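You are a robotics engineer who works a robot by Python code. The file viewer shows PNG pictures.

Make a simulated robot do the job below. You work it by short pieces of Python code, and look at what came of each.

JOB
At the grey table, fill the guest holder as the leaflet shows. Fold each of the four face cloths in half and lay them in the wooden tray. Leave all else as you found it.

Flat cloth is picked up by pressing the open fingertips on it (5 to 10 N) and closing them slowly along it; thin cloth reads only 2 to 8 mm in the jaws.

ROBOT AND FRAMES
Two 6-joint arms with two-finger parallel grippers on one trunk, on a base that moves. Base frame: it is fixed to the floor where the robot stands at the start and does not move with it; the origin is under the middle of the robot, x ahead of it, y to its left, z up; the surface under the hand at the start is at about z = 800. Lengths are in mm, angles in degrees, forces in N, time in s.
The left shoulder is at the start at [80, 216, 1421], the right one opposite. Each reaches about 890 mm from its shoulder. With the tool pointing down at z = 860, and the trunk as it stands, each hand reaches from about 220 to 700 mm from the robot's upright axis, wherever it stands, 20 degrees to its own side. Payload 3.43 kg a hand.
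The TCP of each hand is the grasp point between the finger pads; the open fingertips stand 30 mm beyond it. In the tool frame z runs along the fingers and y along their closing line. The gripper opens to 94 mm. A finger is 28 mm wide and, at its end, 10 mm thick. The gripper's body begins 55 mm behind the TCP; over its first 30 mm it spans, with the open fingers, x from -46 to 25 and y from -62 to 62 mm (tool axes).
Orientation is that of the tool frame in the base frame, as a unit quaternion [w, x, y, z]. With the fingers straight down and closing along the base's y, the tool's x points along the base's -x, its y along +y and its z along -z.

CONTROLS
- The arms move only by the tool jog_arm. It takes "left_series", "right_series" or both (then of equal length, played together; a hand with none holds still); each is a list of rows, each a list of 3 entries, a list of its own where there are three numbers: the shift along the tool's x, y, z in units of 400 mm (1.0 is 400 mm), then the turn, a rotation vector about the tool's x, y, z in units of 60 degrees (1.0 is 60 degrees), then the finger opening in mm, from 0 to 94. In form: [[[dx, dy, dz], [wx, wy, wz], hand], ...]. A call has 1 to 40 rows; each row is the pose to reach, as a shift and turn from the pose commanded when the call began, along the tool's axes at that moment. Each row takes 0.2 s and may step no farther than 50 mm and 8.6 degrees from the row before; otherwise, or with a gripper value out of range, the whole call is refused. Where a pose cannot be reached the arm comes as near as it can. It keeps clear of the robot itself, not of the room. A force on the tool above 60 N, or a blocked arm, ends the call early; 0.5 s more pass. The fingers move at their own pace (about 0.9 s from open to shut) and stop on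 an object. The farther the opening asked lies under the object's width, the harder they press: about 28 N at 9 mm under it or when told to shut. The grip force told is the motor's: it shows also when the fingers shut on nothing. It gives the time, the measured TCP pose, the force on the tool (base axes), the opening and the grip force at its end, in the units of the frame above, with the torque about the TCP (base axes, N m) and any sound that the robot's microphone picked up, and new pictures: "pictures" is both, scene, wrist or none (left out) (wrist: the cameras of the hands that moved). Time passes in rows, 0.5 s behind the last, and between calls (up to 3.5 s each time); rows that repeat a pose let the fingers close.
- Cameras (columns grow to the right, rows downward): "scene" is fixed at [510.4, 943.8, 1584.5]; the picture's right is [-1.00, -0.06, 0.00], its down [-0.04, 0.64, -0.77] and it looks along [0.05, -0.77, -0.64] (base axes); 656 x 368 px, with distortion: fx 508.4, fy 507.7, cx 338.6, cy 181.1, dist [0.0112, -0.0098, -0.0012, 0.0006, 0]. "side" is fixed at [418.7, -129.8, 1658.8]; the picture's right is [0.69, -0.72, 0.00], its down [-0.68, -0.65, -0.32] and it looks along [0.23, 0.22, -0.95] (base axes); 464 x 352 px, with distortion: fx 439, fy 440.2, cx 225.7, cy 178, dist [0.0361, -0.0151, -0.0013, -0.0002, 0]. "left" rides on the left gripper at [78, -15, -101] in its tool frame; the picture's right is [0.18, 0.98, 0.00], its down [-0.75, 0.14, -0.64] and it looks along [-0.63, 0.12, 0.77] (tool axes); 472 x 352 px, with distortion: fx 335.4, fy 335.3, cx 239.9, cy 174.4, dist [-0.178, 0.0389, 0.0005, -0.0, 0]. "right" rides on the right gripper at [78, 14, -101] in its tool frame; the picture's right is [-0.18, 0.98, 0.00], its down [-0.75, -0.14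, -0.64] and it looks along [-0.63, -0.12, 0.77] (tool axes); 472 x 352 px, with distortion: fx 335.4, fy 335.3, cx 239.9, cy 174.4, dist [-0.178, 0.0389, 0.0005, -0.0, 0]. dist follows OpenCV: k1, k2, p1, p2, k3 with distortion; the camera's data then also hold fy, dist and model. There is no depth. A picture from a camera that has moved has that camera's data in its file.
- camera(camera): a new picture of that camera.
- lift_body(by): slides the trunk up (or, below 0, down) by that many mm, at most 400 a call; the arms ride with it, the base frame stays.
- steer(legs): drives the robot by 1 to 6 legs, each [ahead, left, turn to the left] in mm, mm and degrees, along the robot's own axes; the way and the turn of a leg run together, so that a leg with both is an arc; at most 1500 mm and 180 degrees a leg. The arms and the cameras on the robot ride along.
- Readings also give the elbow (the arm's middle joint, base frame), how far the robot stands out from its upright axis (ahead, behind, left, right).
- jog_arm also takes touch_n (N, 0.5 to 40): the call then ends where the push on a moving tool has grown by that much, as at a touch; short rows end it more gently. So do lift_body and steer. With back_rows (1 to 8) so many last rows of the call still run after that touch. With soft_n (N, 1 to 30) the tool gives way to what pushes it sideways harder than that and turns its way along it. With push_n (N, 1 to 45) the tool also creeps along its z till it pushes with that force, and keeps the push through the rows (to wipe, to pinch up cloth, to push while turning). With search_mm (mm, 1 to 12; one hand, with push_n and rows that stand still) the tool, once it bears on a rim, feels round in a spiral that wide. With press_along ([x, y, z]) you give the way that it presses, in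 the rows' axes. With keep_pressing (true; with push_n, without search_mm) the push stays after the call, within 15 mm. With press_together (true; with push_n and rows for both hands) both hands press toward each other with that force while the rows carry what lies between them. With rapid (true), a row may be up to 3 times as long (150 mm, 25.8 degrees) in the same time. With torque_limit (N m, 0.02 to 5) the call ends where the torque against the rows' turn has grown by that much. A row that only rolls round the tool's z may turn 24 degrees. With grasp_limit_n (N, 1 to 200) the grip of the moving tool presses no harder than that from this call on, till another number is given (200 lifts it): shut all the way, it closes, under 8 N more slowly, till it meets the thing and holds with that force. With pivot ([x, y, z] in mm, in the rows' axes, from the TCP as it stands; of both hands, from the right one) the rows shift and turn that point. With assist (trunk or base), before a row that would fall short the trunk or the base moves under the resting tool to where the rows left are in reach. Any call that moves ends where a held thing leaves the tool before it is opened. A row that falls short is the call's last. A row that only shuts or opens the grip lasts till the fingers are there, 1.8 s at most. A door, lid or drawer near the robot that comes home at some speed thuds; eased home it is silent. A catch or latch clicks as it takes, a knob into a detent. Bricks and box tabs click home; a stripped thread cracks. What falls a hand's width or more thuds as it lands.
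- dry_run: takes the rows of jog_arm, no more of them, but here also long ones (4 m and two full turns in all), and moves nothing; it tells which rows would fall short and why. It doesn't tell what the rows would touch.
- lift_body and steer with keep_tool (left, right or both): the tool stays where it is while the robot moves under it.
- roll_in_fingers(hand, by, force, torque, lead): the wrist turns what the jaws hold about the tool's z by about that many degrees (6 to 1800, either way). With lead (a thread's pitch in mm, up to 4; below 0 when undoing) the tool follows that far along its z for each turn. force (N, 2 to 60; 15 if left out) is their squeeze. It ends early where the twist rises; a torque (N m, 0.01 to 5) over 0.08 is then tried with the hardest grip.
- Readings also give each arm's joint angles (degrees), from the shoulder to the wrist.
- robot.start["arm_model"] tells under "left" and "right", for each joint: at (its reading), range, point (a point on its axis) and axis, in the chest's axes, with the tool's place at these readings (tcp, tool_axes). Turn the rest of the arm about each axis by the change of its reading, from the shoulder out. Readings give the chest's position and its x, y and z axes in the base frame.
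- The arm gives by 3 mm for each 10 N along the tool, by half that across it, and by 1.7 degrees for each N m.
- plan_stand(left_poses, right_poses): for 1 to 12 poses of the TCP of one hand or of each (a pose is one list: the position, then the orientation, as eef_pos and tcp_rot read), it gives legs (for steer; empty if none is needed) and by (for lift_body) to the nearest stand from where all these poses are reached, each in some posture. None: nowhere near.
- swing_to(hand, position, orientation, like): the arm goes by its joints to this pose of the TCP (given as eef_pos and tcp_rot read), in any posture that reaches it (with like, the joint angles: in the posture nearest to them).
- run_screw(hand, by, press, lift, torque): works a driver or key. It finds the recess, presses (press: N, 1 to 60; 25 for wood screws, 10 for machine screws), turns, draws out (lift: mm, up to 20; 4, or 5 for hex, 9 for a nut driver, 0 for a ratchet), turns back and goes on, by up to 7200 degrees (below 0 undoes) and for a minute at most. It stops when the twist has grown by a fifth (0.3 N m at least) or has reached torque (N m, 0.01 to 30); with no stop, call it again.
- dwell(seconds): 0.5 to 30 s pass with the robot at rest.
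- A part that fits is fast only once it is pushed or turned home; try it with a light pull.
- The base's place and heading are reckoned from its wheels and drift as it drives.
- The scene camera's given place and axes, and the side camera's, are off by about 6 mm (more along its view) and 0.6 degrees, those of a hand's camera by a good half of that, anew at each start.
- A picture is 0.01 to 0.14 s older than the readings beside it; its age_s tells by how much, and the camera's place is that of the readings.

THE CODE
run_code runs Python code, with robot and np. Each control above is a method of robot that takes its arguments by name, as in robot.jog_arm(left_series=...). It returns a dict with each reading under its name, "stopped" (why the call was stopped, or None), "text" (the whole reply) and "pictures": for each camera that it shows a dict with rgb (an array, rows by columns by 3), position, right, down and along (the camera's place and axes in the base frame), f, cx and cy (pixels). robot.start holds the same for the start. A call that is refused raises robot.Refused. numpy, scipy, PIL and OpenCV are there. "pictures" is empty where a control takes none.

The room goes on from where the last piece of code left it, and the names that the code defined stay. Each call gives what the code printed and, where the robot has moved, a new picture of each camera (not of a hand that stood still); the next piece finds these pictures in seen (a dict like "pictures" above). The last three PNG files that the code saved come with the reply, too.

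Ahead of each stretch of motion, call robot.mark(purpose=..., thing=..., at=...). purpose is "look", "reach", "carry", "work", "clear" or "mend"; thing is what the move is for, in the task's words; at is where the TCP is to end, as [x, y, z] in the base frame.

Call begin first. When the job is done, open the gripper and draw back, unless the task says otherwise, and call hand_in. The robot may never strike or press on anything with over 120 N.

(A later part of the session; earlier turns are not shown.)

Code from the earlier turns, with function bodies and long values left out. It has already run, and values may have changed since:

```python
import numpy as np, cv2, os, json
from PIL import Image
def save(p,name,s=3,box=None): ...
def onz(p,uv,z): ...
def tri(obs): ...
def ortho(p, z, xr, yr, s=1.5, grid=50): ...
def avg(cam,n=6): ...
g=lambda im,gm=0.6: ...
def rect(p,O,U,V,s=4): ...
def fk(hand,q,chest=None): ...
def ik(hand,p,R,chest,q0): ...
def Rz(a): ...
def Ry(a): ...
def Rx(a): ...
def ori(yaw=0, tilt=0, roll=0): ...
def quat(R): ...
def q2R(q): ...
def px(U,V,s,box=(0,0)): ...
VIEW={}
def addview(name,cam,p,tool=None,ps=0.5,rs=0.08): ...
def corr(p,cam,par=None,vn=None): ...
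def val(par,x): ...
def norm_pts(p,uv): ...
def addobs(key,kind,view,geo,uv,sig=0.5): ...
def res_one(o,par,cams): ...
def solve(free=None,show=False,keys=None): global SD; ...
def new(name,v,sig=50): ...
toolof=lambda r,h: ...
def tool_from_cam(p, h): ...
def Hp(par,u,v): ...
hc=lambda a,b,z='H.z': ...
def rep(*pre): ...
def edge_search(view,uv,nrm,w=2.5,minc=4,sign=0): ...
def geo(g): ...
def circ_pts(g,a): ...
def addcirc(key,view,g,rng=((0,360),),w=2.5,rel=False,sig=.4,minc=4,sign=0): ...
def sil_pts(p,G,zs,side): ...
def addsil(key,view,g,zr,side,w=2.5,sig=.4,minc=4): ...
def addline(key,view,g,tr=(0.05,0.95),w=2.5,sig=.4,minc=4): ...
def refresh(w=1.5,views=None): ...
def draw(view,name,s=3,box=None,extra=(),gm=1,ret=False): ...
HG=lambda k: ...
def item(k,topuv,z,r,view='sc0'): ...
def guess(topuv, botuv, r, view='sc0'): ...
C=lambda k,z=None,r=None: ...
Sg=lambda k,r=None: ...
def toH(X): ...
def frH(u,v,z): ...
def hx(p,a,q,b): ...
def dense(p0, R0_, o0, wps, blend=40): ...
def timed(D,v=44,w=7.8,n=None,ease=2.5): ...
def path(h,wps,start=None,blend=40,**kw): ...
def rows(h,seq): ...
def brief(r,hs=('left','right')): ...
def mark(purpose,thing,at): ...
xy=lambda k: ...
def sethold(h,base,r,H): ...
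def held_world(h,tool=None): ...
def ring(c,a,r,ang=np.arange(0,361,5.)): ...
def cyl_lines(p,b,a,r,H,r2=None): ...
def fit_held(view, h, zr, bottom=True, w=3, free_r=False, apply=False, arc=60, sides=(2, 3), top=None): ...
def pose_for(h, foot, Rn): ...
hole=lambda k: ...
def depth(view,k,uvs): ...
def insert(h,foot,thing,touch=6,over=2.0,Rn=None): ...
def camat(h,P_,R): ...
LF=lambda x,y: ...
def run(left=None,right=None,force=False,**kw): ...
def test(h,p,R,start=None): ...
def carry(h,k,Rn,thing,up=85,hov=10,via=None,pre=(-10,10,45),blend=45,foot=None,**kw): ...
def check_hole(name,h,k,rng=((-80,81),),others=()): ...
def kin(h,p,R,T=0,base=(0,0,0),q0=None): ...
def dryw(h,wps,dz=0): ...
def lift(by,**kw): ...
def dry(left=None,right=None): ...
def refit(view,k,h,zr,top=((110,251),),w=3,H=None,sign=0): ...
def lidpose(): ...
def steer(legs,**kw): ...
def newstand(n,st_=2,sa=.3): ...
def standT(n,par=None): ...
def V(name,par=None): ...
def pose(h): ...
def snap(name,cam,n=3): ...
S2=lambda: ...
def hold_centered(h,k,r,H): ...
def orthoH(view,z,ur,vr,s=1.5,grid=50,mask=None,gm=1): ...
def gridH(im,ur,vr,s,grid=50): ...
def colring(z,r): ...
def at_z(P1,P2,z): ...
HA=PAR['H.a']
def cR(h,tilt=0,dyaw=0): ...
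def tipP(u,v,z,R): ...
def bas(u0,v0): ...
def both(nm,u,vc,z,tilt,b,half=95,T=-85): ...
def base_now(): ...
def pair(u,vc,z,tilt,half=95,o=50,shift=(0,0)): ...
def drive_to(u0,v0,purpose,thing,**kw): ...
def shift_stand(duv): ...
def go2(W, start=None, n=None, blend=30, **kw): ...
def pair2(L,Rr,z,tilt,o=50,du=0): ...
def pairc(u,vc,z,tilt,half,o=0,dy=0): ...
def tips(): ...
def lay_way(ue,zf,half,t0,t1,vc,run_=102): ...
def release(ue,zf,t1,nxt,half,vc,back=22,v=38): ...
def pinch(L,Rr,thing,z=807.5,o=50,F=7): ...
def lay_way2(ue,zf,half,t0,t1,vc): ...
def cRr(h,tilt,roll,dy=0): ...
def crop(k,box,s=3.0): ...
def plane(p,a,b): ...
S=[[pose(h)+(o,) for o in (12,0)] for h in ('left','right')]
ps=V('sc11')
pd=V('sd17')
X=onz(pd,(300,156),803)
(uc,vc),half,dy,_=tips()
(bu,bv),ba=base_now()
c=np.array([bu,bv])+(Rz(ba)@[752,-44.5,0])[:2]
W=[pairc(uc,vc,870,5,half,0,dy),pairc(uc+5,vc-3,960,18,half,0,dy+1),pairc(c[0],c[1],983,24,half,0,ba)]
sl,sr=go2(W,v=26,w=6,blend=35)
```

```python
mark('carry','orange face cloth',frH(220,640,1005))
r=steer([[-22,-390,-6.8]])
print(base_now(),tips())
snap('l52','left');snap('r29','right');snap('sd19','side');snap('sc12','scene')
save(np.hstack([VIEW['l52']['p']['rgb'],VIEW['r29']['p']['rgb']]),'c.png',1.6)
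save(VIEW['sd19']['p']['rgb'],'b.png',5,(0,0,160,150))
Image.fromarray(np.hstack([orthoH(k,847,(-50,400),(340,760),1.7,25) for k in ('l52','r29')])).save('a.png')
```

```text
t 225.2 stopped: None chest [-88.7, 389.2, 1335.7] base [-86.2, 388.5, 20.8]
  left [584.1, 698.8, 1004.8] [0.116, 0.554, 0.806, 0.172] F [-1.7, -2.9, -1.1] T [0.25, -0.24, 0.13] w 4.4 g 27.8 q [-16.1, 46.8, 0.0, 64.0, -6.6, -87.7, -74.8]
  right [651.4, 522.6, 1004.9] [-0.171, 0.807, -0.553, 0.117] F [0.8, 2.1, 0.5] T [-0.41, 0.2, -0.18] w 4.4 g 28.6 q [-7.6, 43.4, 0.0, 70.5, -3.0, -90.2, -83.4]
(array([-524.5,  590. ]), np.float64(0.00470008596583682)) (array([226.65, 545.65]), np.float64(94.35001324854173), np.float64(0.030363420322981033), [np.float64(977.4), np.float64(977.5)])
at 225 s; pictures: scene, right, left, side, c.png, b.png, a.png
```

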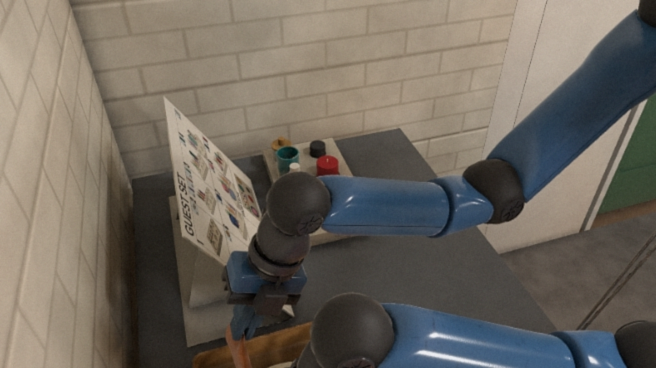

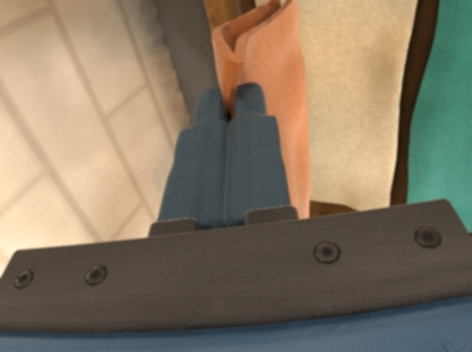

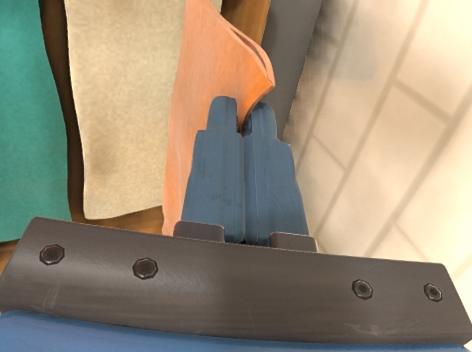

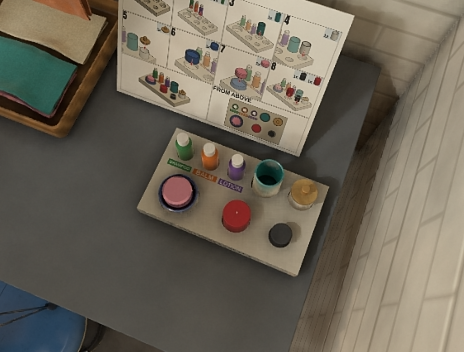

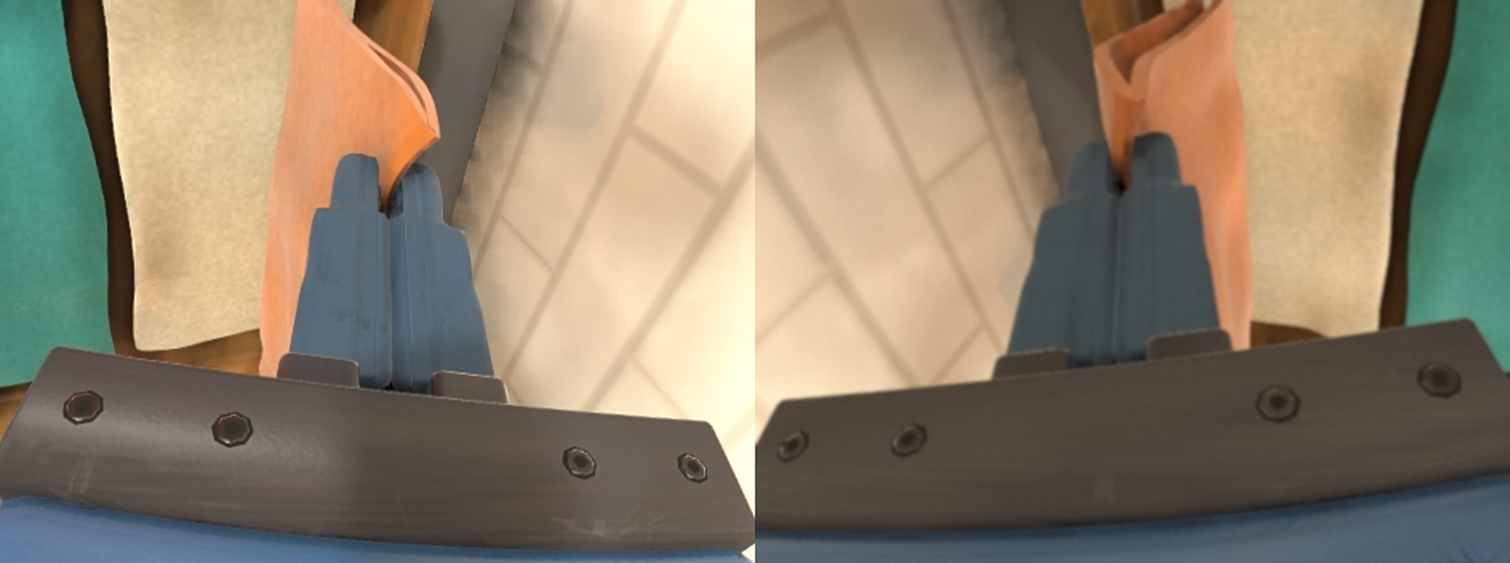

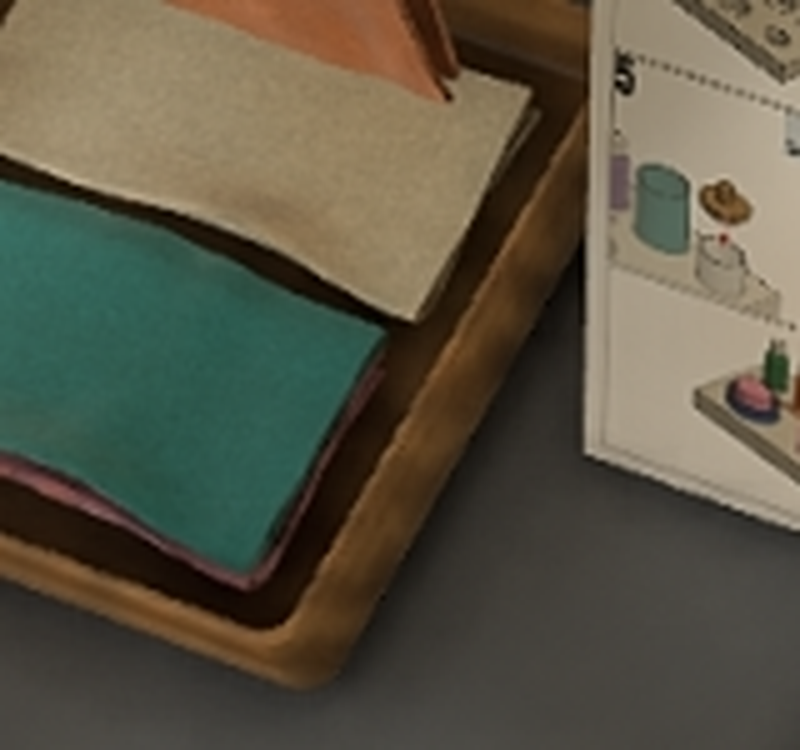

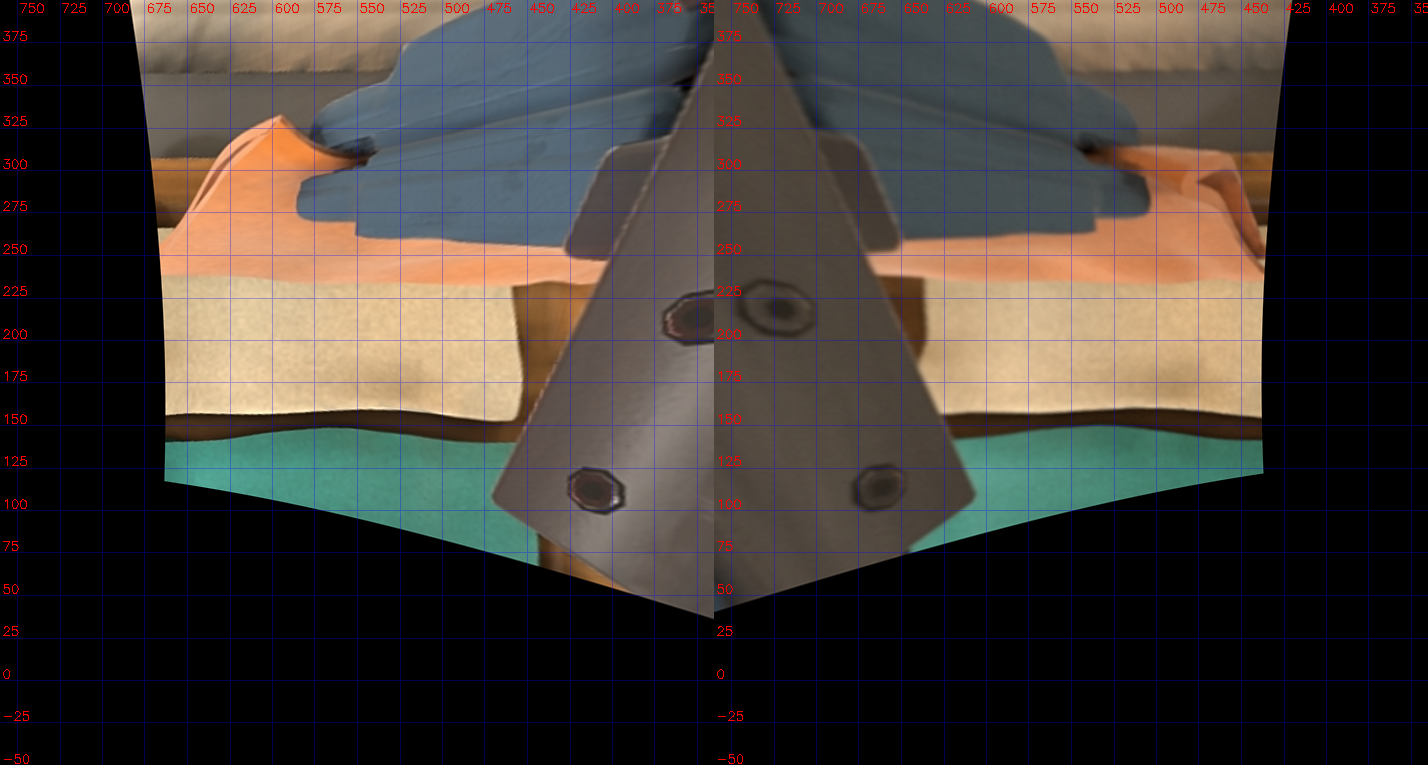

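```python
Image.fromarray(np.hstack([orthoH(k,815,(100,330),(380,720),2.2,25) for k in ('l52','r29')])).save('a.png')
Image.fromarray(np.hstack([orthoH('sd19',z,(100,340),(350,620),2.6,25,gm=.7) for z in (815,847,862)])).save('b.png')
pd=V('sd19'); 
for q in [(90,19.5),(91.5,15)]:
    print([ (z,toH(onz(pd,q,z)).round(1)) for z in (850,860,870)])
print('yellow corners',[toH(onz(pd,q,816)).round(1) for q in [(106,17.5),(82.5,64)]])
save(g(VIEW['sc12']['p']['rgb'],.7),'c.png',6,(170,270,340,368))
```

```text
[(850, array([247.4, 441.4])), (860, array([241.4, 435. ])), (870, array([235.4, 428.5]))]
[(850, array([259.1, 444. ])), (860, array([253. , 437.5])), (870, array([246.9, 431. ]))]
yellow corners [array([286.9, 432.5]), array([157.5, 423.2])]
at 225 s; pictures: a.png, c.png
```

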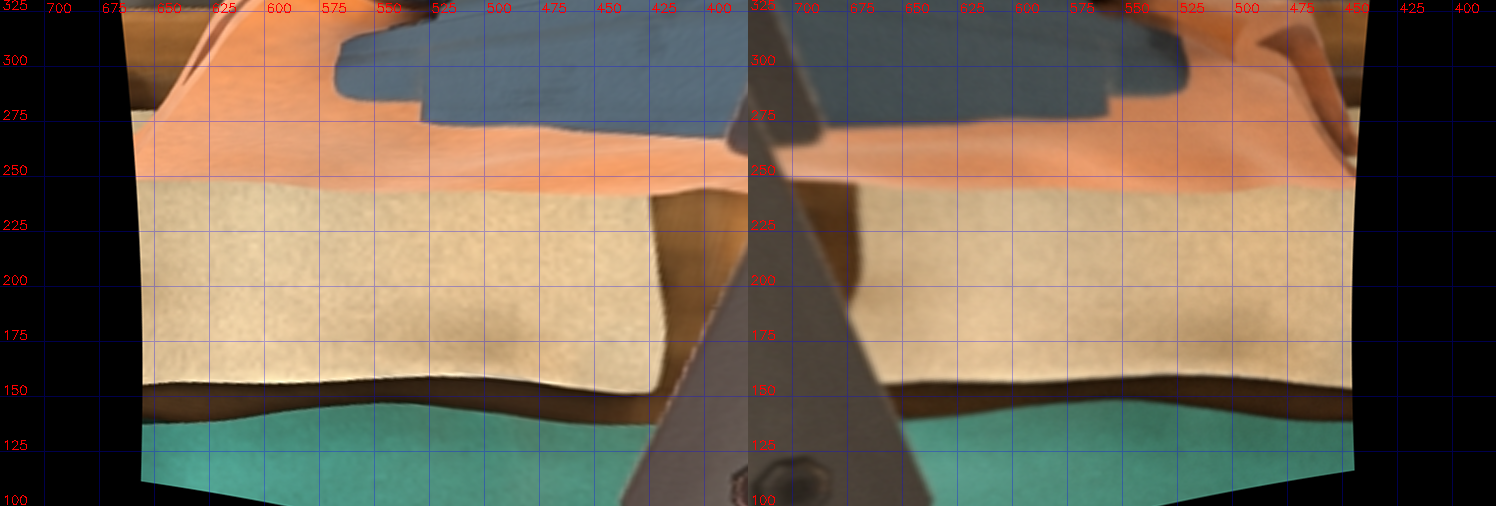

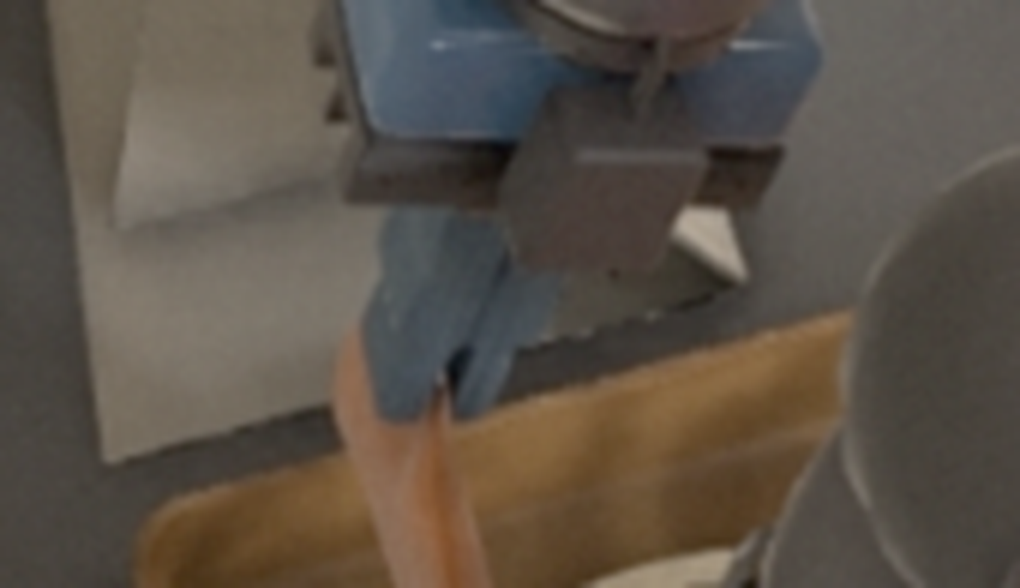

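```python
(uc,vc),half,dy,_=tips(); zf=816; VT=545.5
pts=[(268,140,24),(277,126,24),(276,118,24),(253,111,22),(231,102,20),(211,85,18),(192,62,16)]
W=[pairc(u,VT,zf+h,t,half) for u,h,t in pts]
sl,sr=go2(W,v=16,w=5,blend=8)
print(len(sl),dry(sl,sr))
(bu,bv),ba=base_now(); B=tuple(frH(bu,bv,0)[:2])+(HA+ba,)
both('start',277,VT,zf+122,24,B)
for s in sl: t=s[0]+30*s[1][:,2]; print(toH(t),round(t[2]-zf,1),end=' | ')
```

```text
13 every row is in reach
start ([-15, 59, 0, 33, -6, -69, -74], 0.0, [398, 132, 1180]) ([-7, 53, 0, 45, -3, -74, -83], 0.0, [389, -178, 1147])
[230.7 640. ] 159.3 | [240.3 640. ] 154.3 | [254.  639.9] 147.2 | [267.2 639.9] 139.4 | [276.  639.9] 126.9 | [268.7 639.9] 115.8 | [253.4 639.9] 110.9 | [238.4 639.9] 105.0 | [224.7 639.9] 96.6 | [212.7 639.9] 86.1 | [202.1 639.9] 74.2 | [195.  639.9] 65.7 | [192.  639.9] 62.0 |
at 225 s; pictures: scene, side
```

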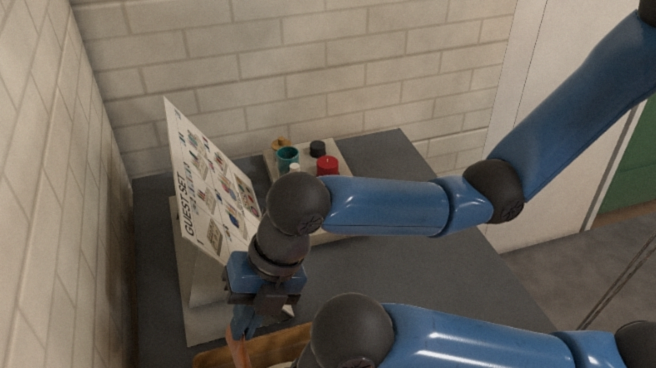

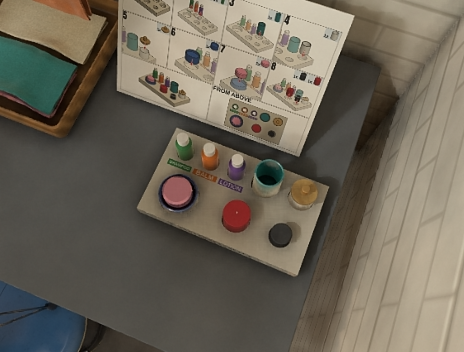

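```python
pts=[(232,159,24),(244,153,24),(257,146,24),(268,138,24),(275,129,24),(277,122,24),(273,117.5,24),(263,114,23),(250,110,22),(237,105,20.5),(224,97,19),(212,86,18),(201,74,17),(194,65,16.3),(192,62,16)]
W=[pairc(u,VT,zf+h,t,half) for u,h,t in pts]
sl,sr=[w[0] for w in W],[w[1] for w in W]
mark('carry','orange face cloth',sl[-1][0]); r=run(sl,sr)
print(tips())
snap('l53','left');snap('r30','right');snap('sd20','side');snap('sc13','scene')
save(np.hstack([VIEW['l53']['p']['rgb'],VIEW['r30']['p']['rgb']]),'c.png',1.6)
save(g(VIEW['sd20']['p']['rgb'],.7),'b.png',6,(0,0,160,120))
Image.fromarray(np.hstack([orthoH(k,820,(100,330),(380,720),2.2,25) for k in ('l53','r30')])).save('a.png')
```

```text
t 229.5 stopped: None chest [-89.2, 390.3, 1335.7] base [-86.3, 388.7, 20.8]
  left [554.3, 687.6, 907.3] [0.079, 0.561, 0.816, 0.115] F [-1.9, -1.3, 0.0] T [0.31, -0.37, 0.11] w 4.4 g 28.0 q [-16.4, 43.1, 0.0, 55.0, -4.6, -82.6, -73.6]
  right [622.4, 512.1, 907.5] [-0.114, 0.816, -0.561, 0.08] F [0.1, 0.2, -0.5] T [-0.1, 0.02, 0.02] w 4.4 g 27.8 q [-7.6, 39.4, 0.0, 61.9, -2.3, -85.5, -82.6]
   ["left joints allow a turn about the tool's z of: [90.0, -240.0]", "right joints allow a turn about the tool's z of: [250.0, -90.0]"]
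  err left [-1.2 -0.3  0.5] [ 0.02 -0.04  0.13] rows 15
  err right [-0.2  0.6  0.7] [-0.14 -0.06  0.11] rows 15
(array([191.4 , 545.85]), np.float64(94.15191182339316), np.float64(0.3651301362925118), [np.float64(878.5), np.float64(878.7)])
at 230 s; pictures: scene, right, left, side, c.png, b.png, a.png
```

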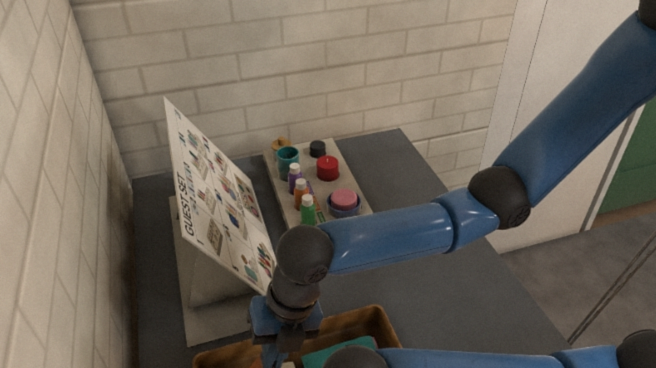

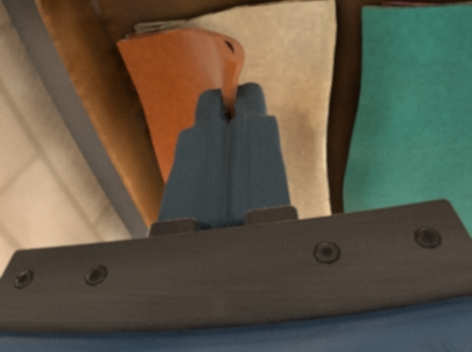

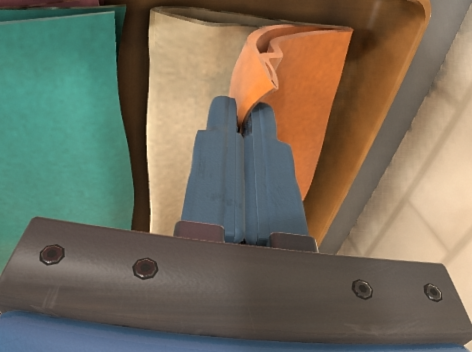

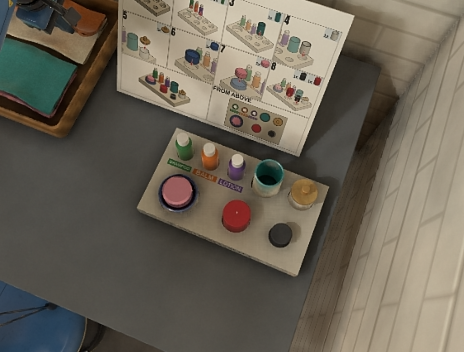

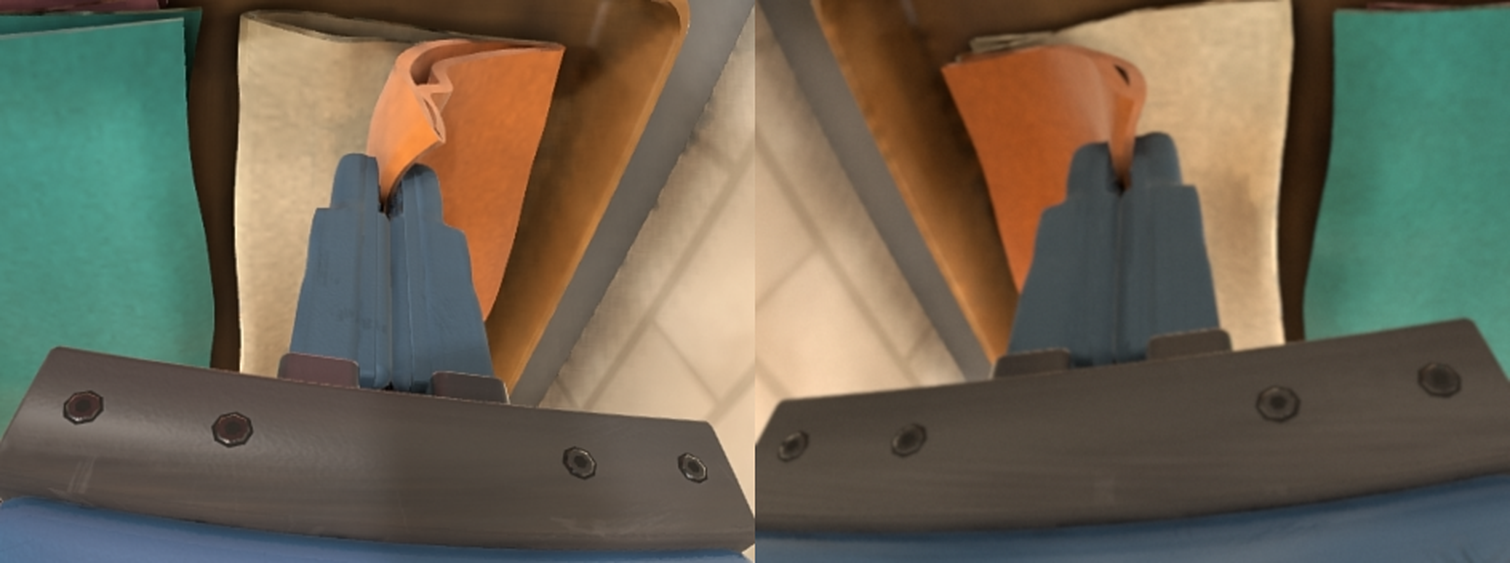

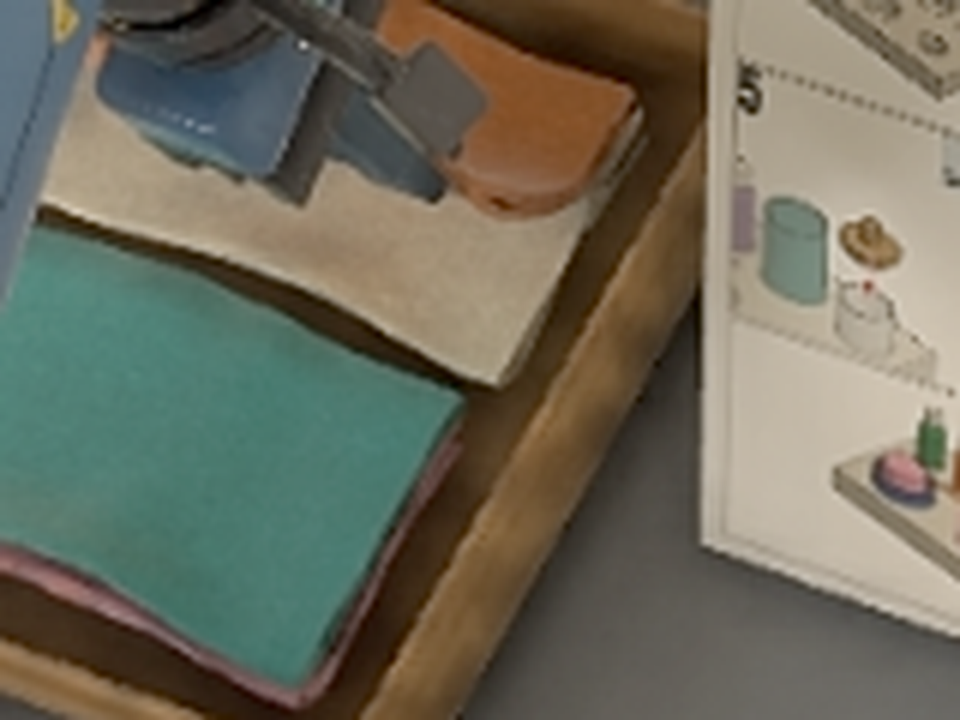

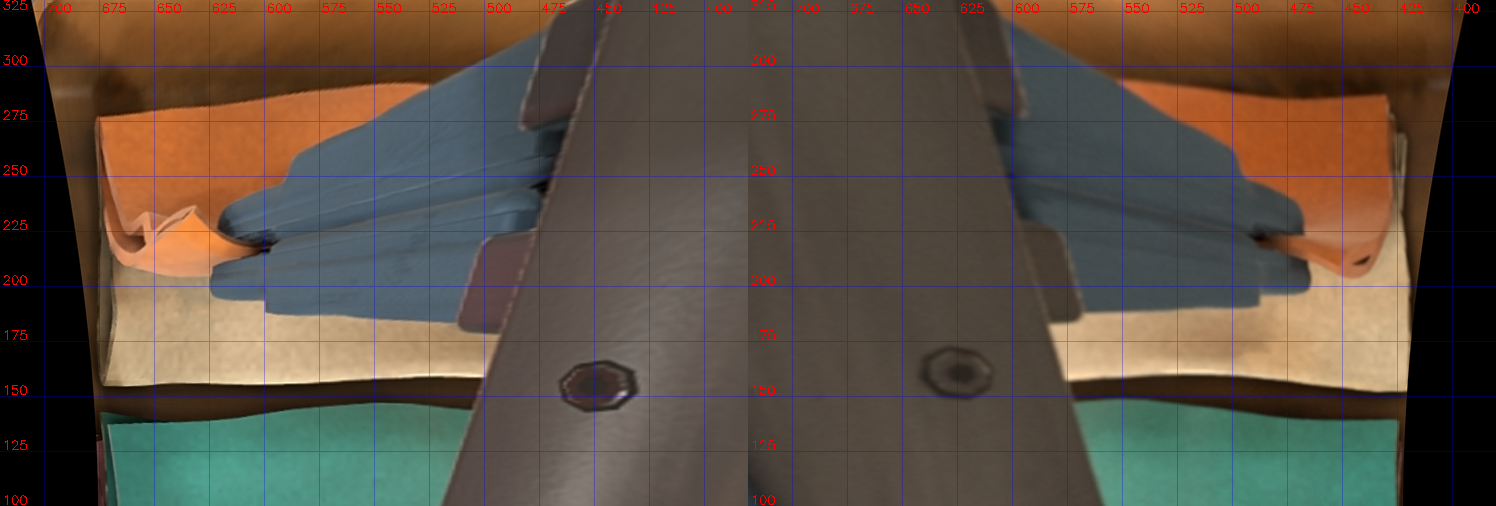

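```python
pts=[(189,58,16),(183,49,15.5),(176,38,15),(169,26,15),(165,18,15),(163.5,14.5,15),(163,14,15)]
W=[pairc(u,VT,zf+h,t,half) for u,h,t in pts]
sl,sr=[w[0] for w in W],[w[1] for w in W]
mark('carry','orange face cloth',sl[-1][0]); r=run(sl,sr)
print(tips())
snap('l54','left');snap('r31','right');snap('sd21','side')
save(np.hstack([VIEW['l54']['p']['rgb'],VIEW['r31']['p']['rgb']]),'c.png',1.6)
save(g(VIEW['sd21']['p']['rgb'],.7),'b.png',6,(0,0,160,120))
```

```text
t 231.4 stopped: None chest [-89.4, 390.3, 1335.7] base [-86.3, 388.7, 20.8]
  left [529.2, 678.3, 859.6] [0.075, 0.564, 0.815, 0.107] F [-2.4, -2.2, 2.0] T [0.3, -0.38, 0.11] w 4.4 g 28.6 q [-16.9, 38.2, 0.0, 55.6, -4.2, -79.4, -73.1]
  right [595.4, 501.2, 859.3] [-0.109, 0.816, -0.562, 0.074] F [1.8, 1.0, -0.5] T [-0.07, 0.03, -0.11] w 4.4 g 27.7 q [-7.8, 33.6, 0.0, 63.6, -2.0, -82.2, -82.2]
   ["left joints allow a turn about the tool's z of: [100.0, -240.0]", "right joints allow a turn about the tool's z of: [250.0, -90.0]"]
  err left [0.4 0.6 0.6] [-0.08 -0.05 -0.23] rows 7
  err right [-0.6 -0.2  0.3] [ 0.15 -0.1   0.05] rows 7
(array([163.05, 545.75]), np.float64(94.4516013628144), np.float64(-0.33364025988698814), [np.float64(830.6), np.float64(830.3)])
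at 231 s; pictures: scene, right, left, side, c.png, b.png
```

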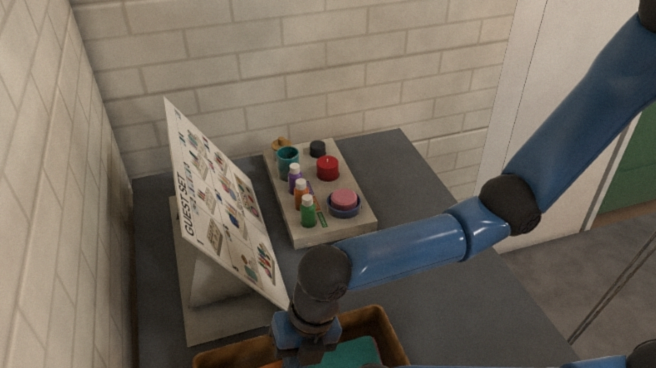

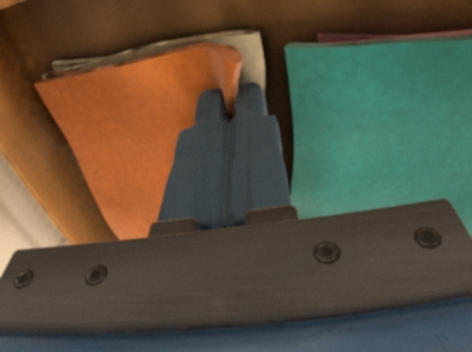

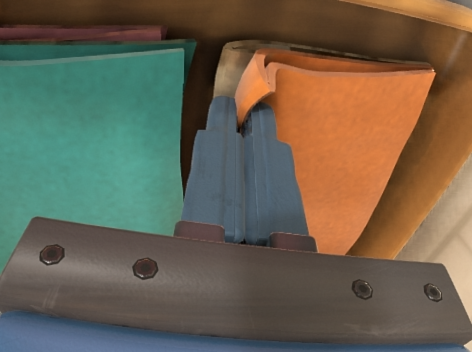

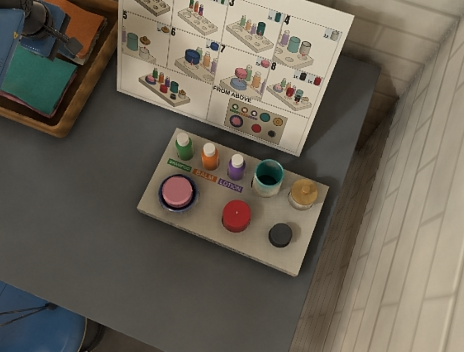

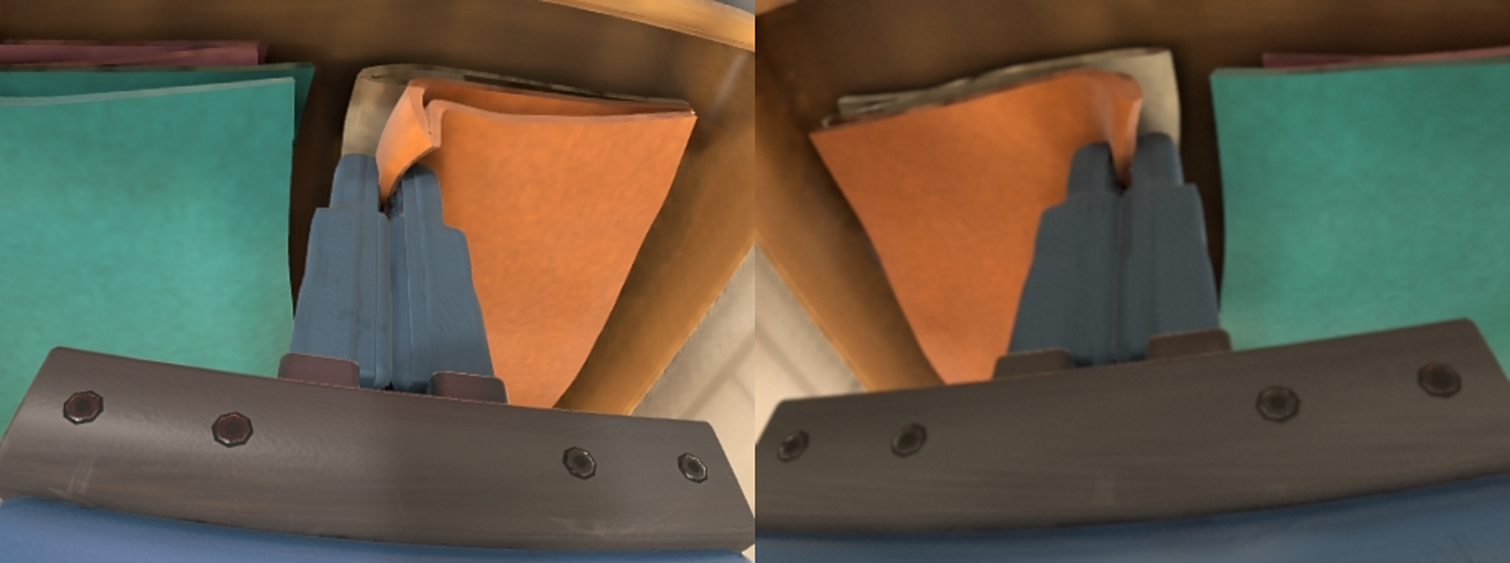

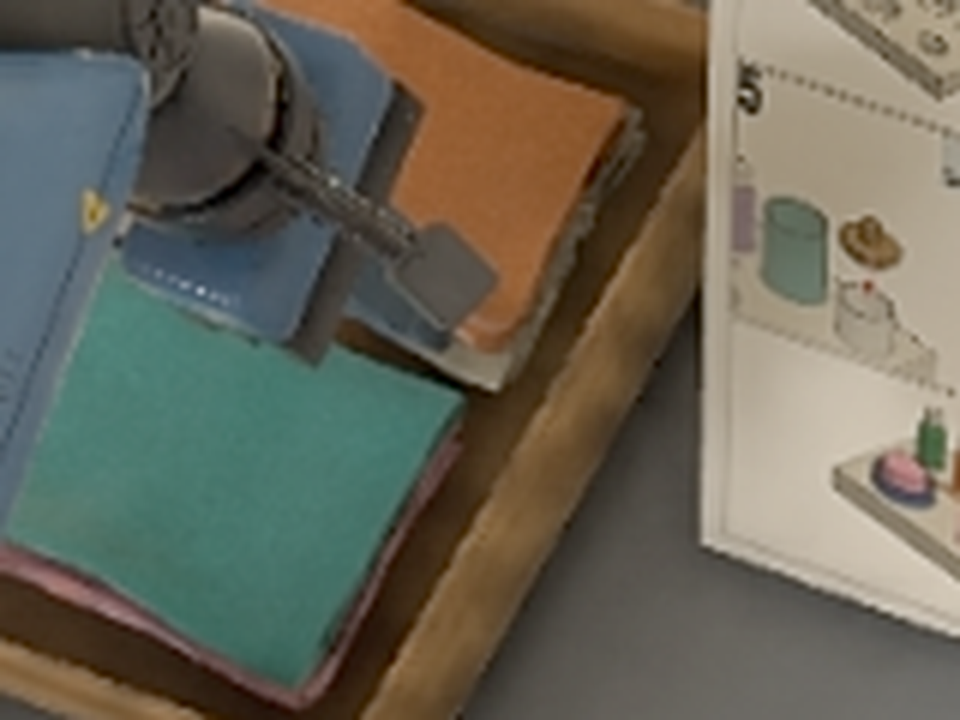

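```python
nx=[pairc(110,VT,925,21,108,55),pairc(5,VT,965,30,130,85)]
sl,sr=release(163,817.5,15,nx,half,VT,back=10)
print(len(sl),dry(sl,sr))
mark('clear','orange face cloth',sl[-1][0]); r=run(sl,sr)
print(tips())
snap('l55','left');snap('r32','right');snap('sd22','side');snap('sc14','scene')
save(np.hstack([VIEW['l55']['p']['rgb'],VIEW['r32']['p']['rgb']]),'c.png',1.6)
save(g(VIEW['sd22']['p']['rgb'],.8),'b.png',2.4)
Image.fromarray(np.hstack([orthoH(k,820,(-40,340),(360,740),2,25) for k in ('l55','r32')])).save('a.png')
```

```text
11 every row is in reach
t 234.0 stopped: None chest [-89.2, 390.3, 1335.7] base [-86.3, 388.7, 20.8]
  left [362.1, 651.8, 990.9] [0.147, 0.546, 0.797, 0.211] F [0.3, -0.9, -0.3] T [0.21, 0.0, 0.07] w 85.1 g 0.1 q [-21.6, 9.6, 0.0, 122.3, -10.8, -103.5, -73.3]
  right [454.7, 409.3, 991.9] [-0.211, 0.796, -0.549, 0.144] F [1.7, 2.0, -0.1] T [-0.26, 0.16, -0.23] w 85.1 g 0.2 q [-6.7, 6.7, 0.0, 126.5, -3.3, -103.6, -84.8]
   ["left joints allow a turn about the tool's z of: [90.0, -240.0]", "right joints allow a turn about the tool's z of: [250.0, -80.0]"]
  err left [ 0.4 -0.4 -0.1] [-0.28  0.1   0.26] rows 11
  err right [0.4 0.1 0.9] [-0.01  0.43 -0.  ] rows 11
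(array([  5.15, 545.2 ]), np.float64(129.70000963762493), np.float64(0.022087809049638543), [np.float64(964.9), np.float64(965.8)])
at 234 s; pictures: scene, right, left, side, c.png, b.png, a.png
```

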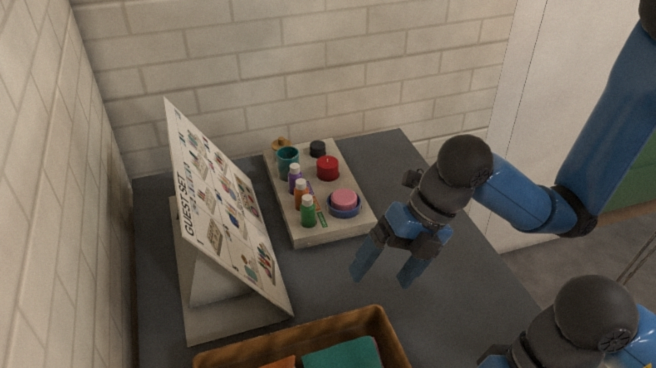

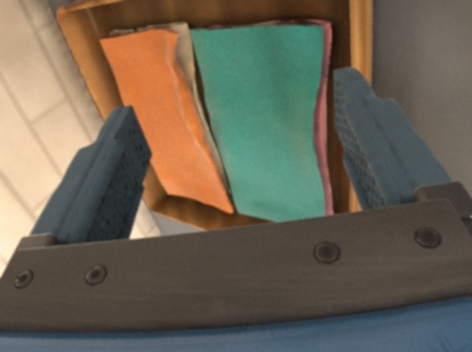

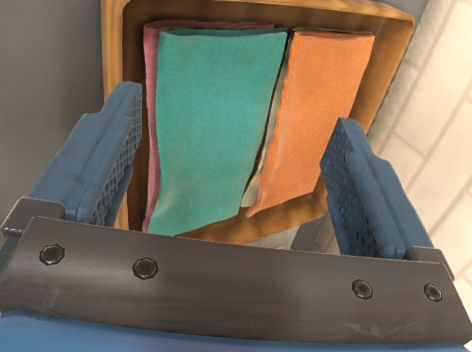

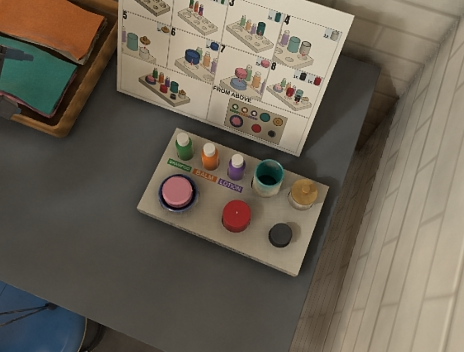

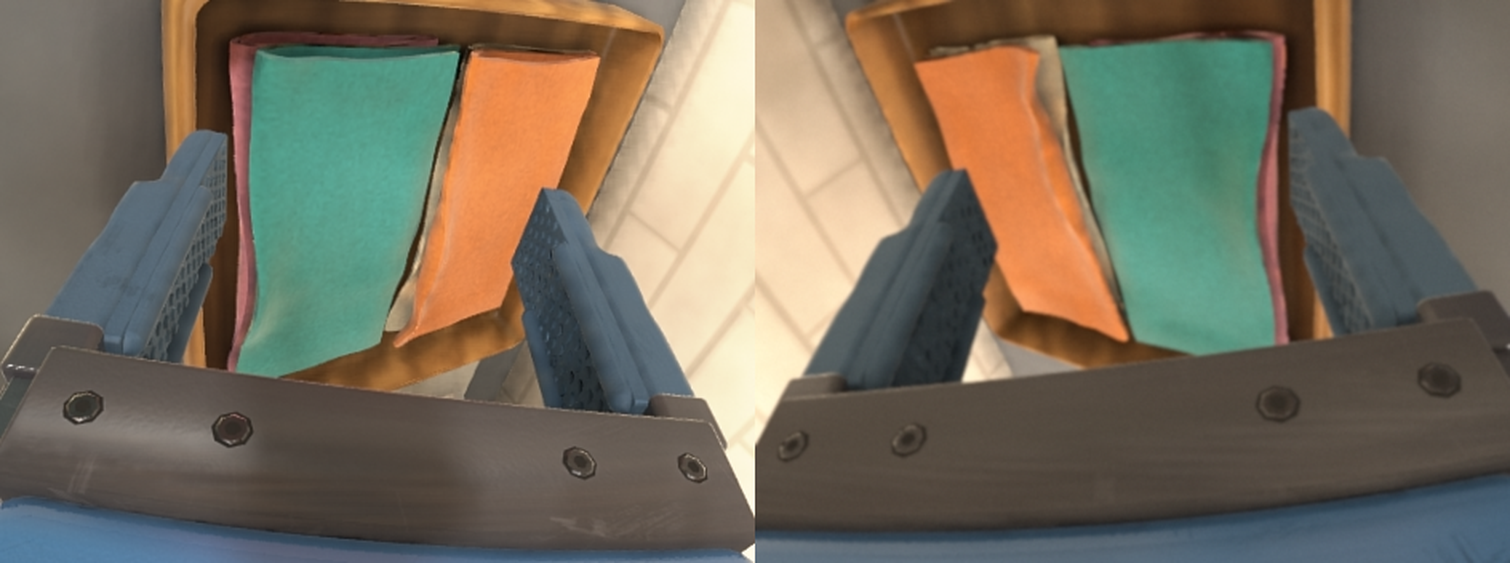

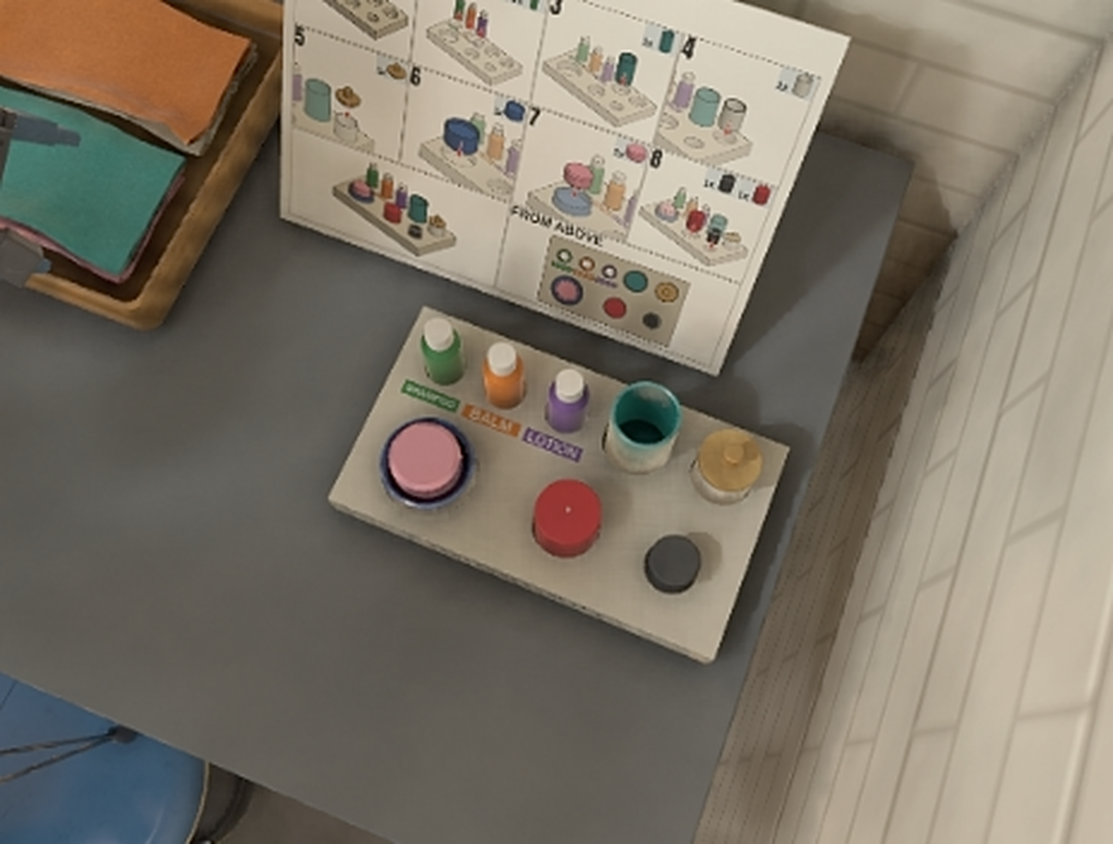

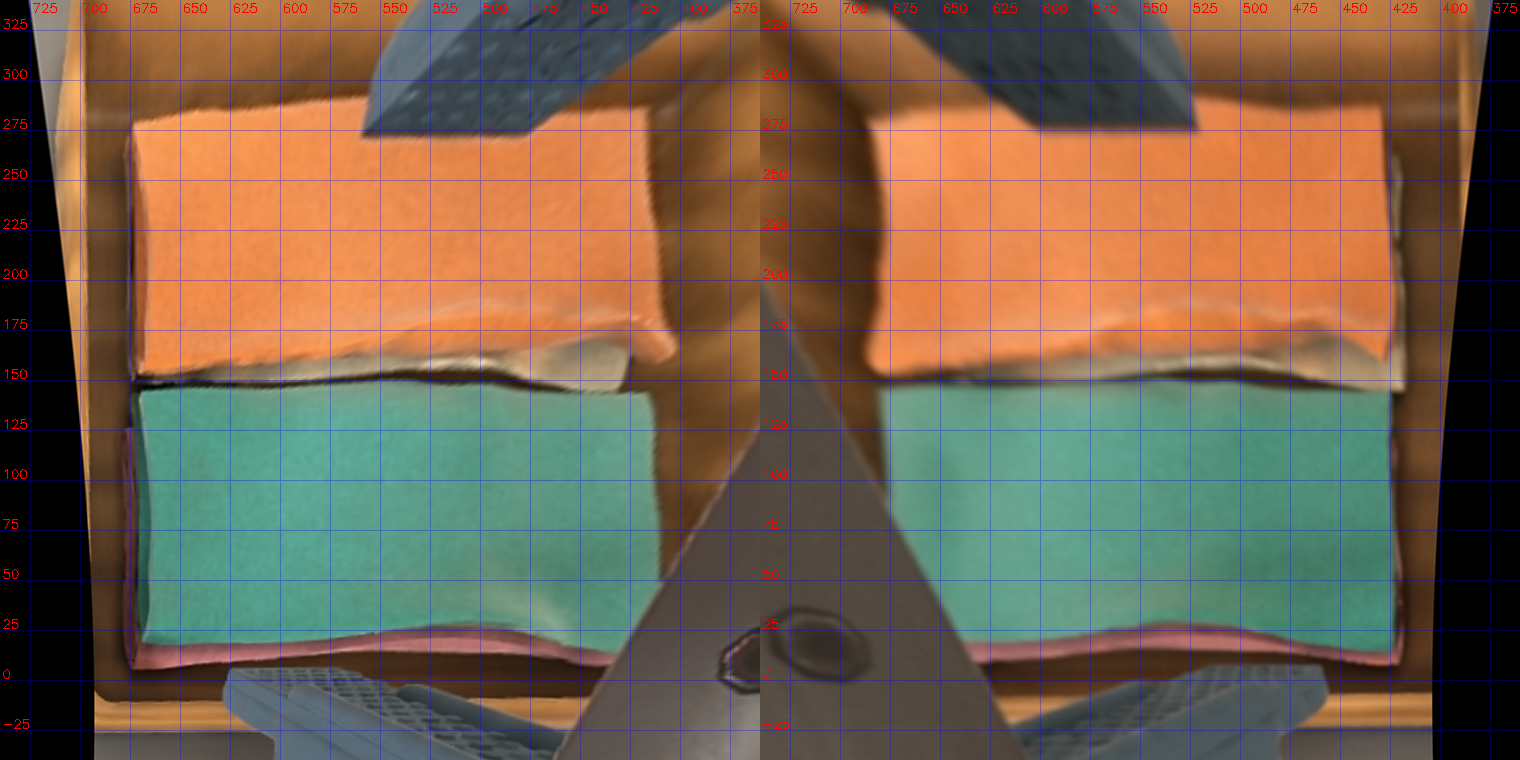

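```python
snap('l56','left',6);snap('r33','right',6);snap('sd23','side',6);snap('sc15','scene',6)
a=cv2.resize(VIEW['l56']['p']['rgb'][0:250,120:400],None,fx=2.8,fy=2.8,interpolation=cv2.INTER_CUBIC)
b=cv2.resize(VIEW['r33']['p']['rgb'][0:250,80:360],None,fx=2.8,fy=2.8,interpolation=cv2.INTER_CUBIC)
Image.fromarray(np.hstack([a,b])).save('a.png')
save(g(VIEW['sd23']['p']['rgb'],.7),'b.png',7,(0,0,140,140))
save(np.hstack([g(VIEW['sc7']['p']['rgb'],.8)[80:368,140:420],g(VIEW['sc15']['p']['rgb'],.7)[80:368,140:420]]),'c.png',2.8)
X,e=tri([(V('l56'),(247,216)),(V('r33'),(173,31))]); print('fold corner',toH(X),X[2],e)
```

```text
fold corner [152.2 421.6] 832.6 [[0.4, 0.1], [0.7, -0.2]]
at 234 s; pictures: a.png, b.png, c.png
```

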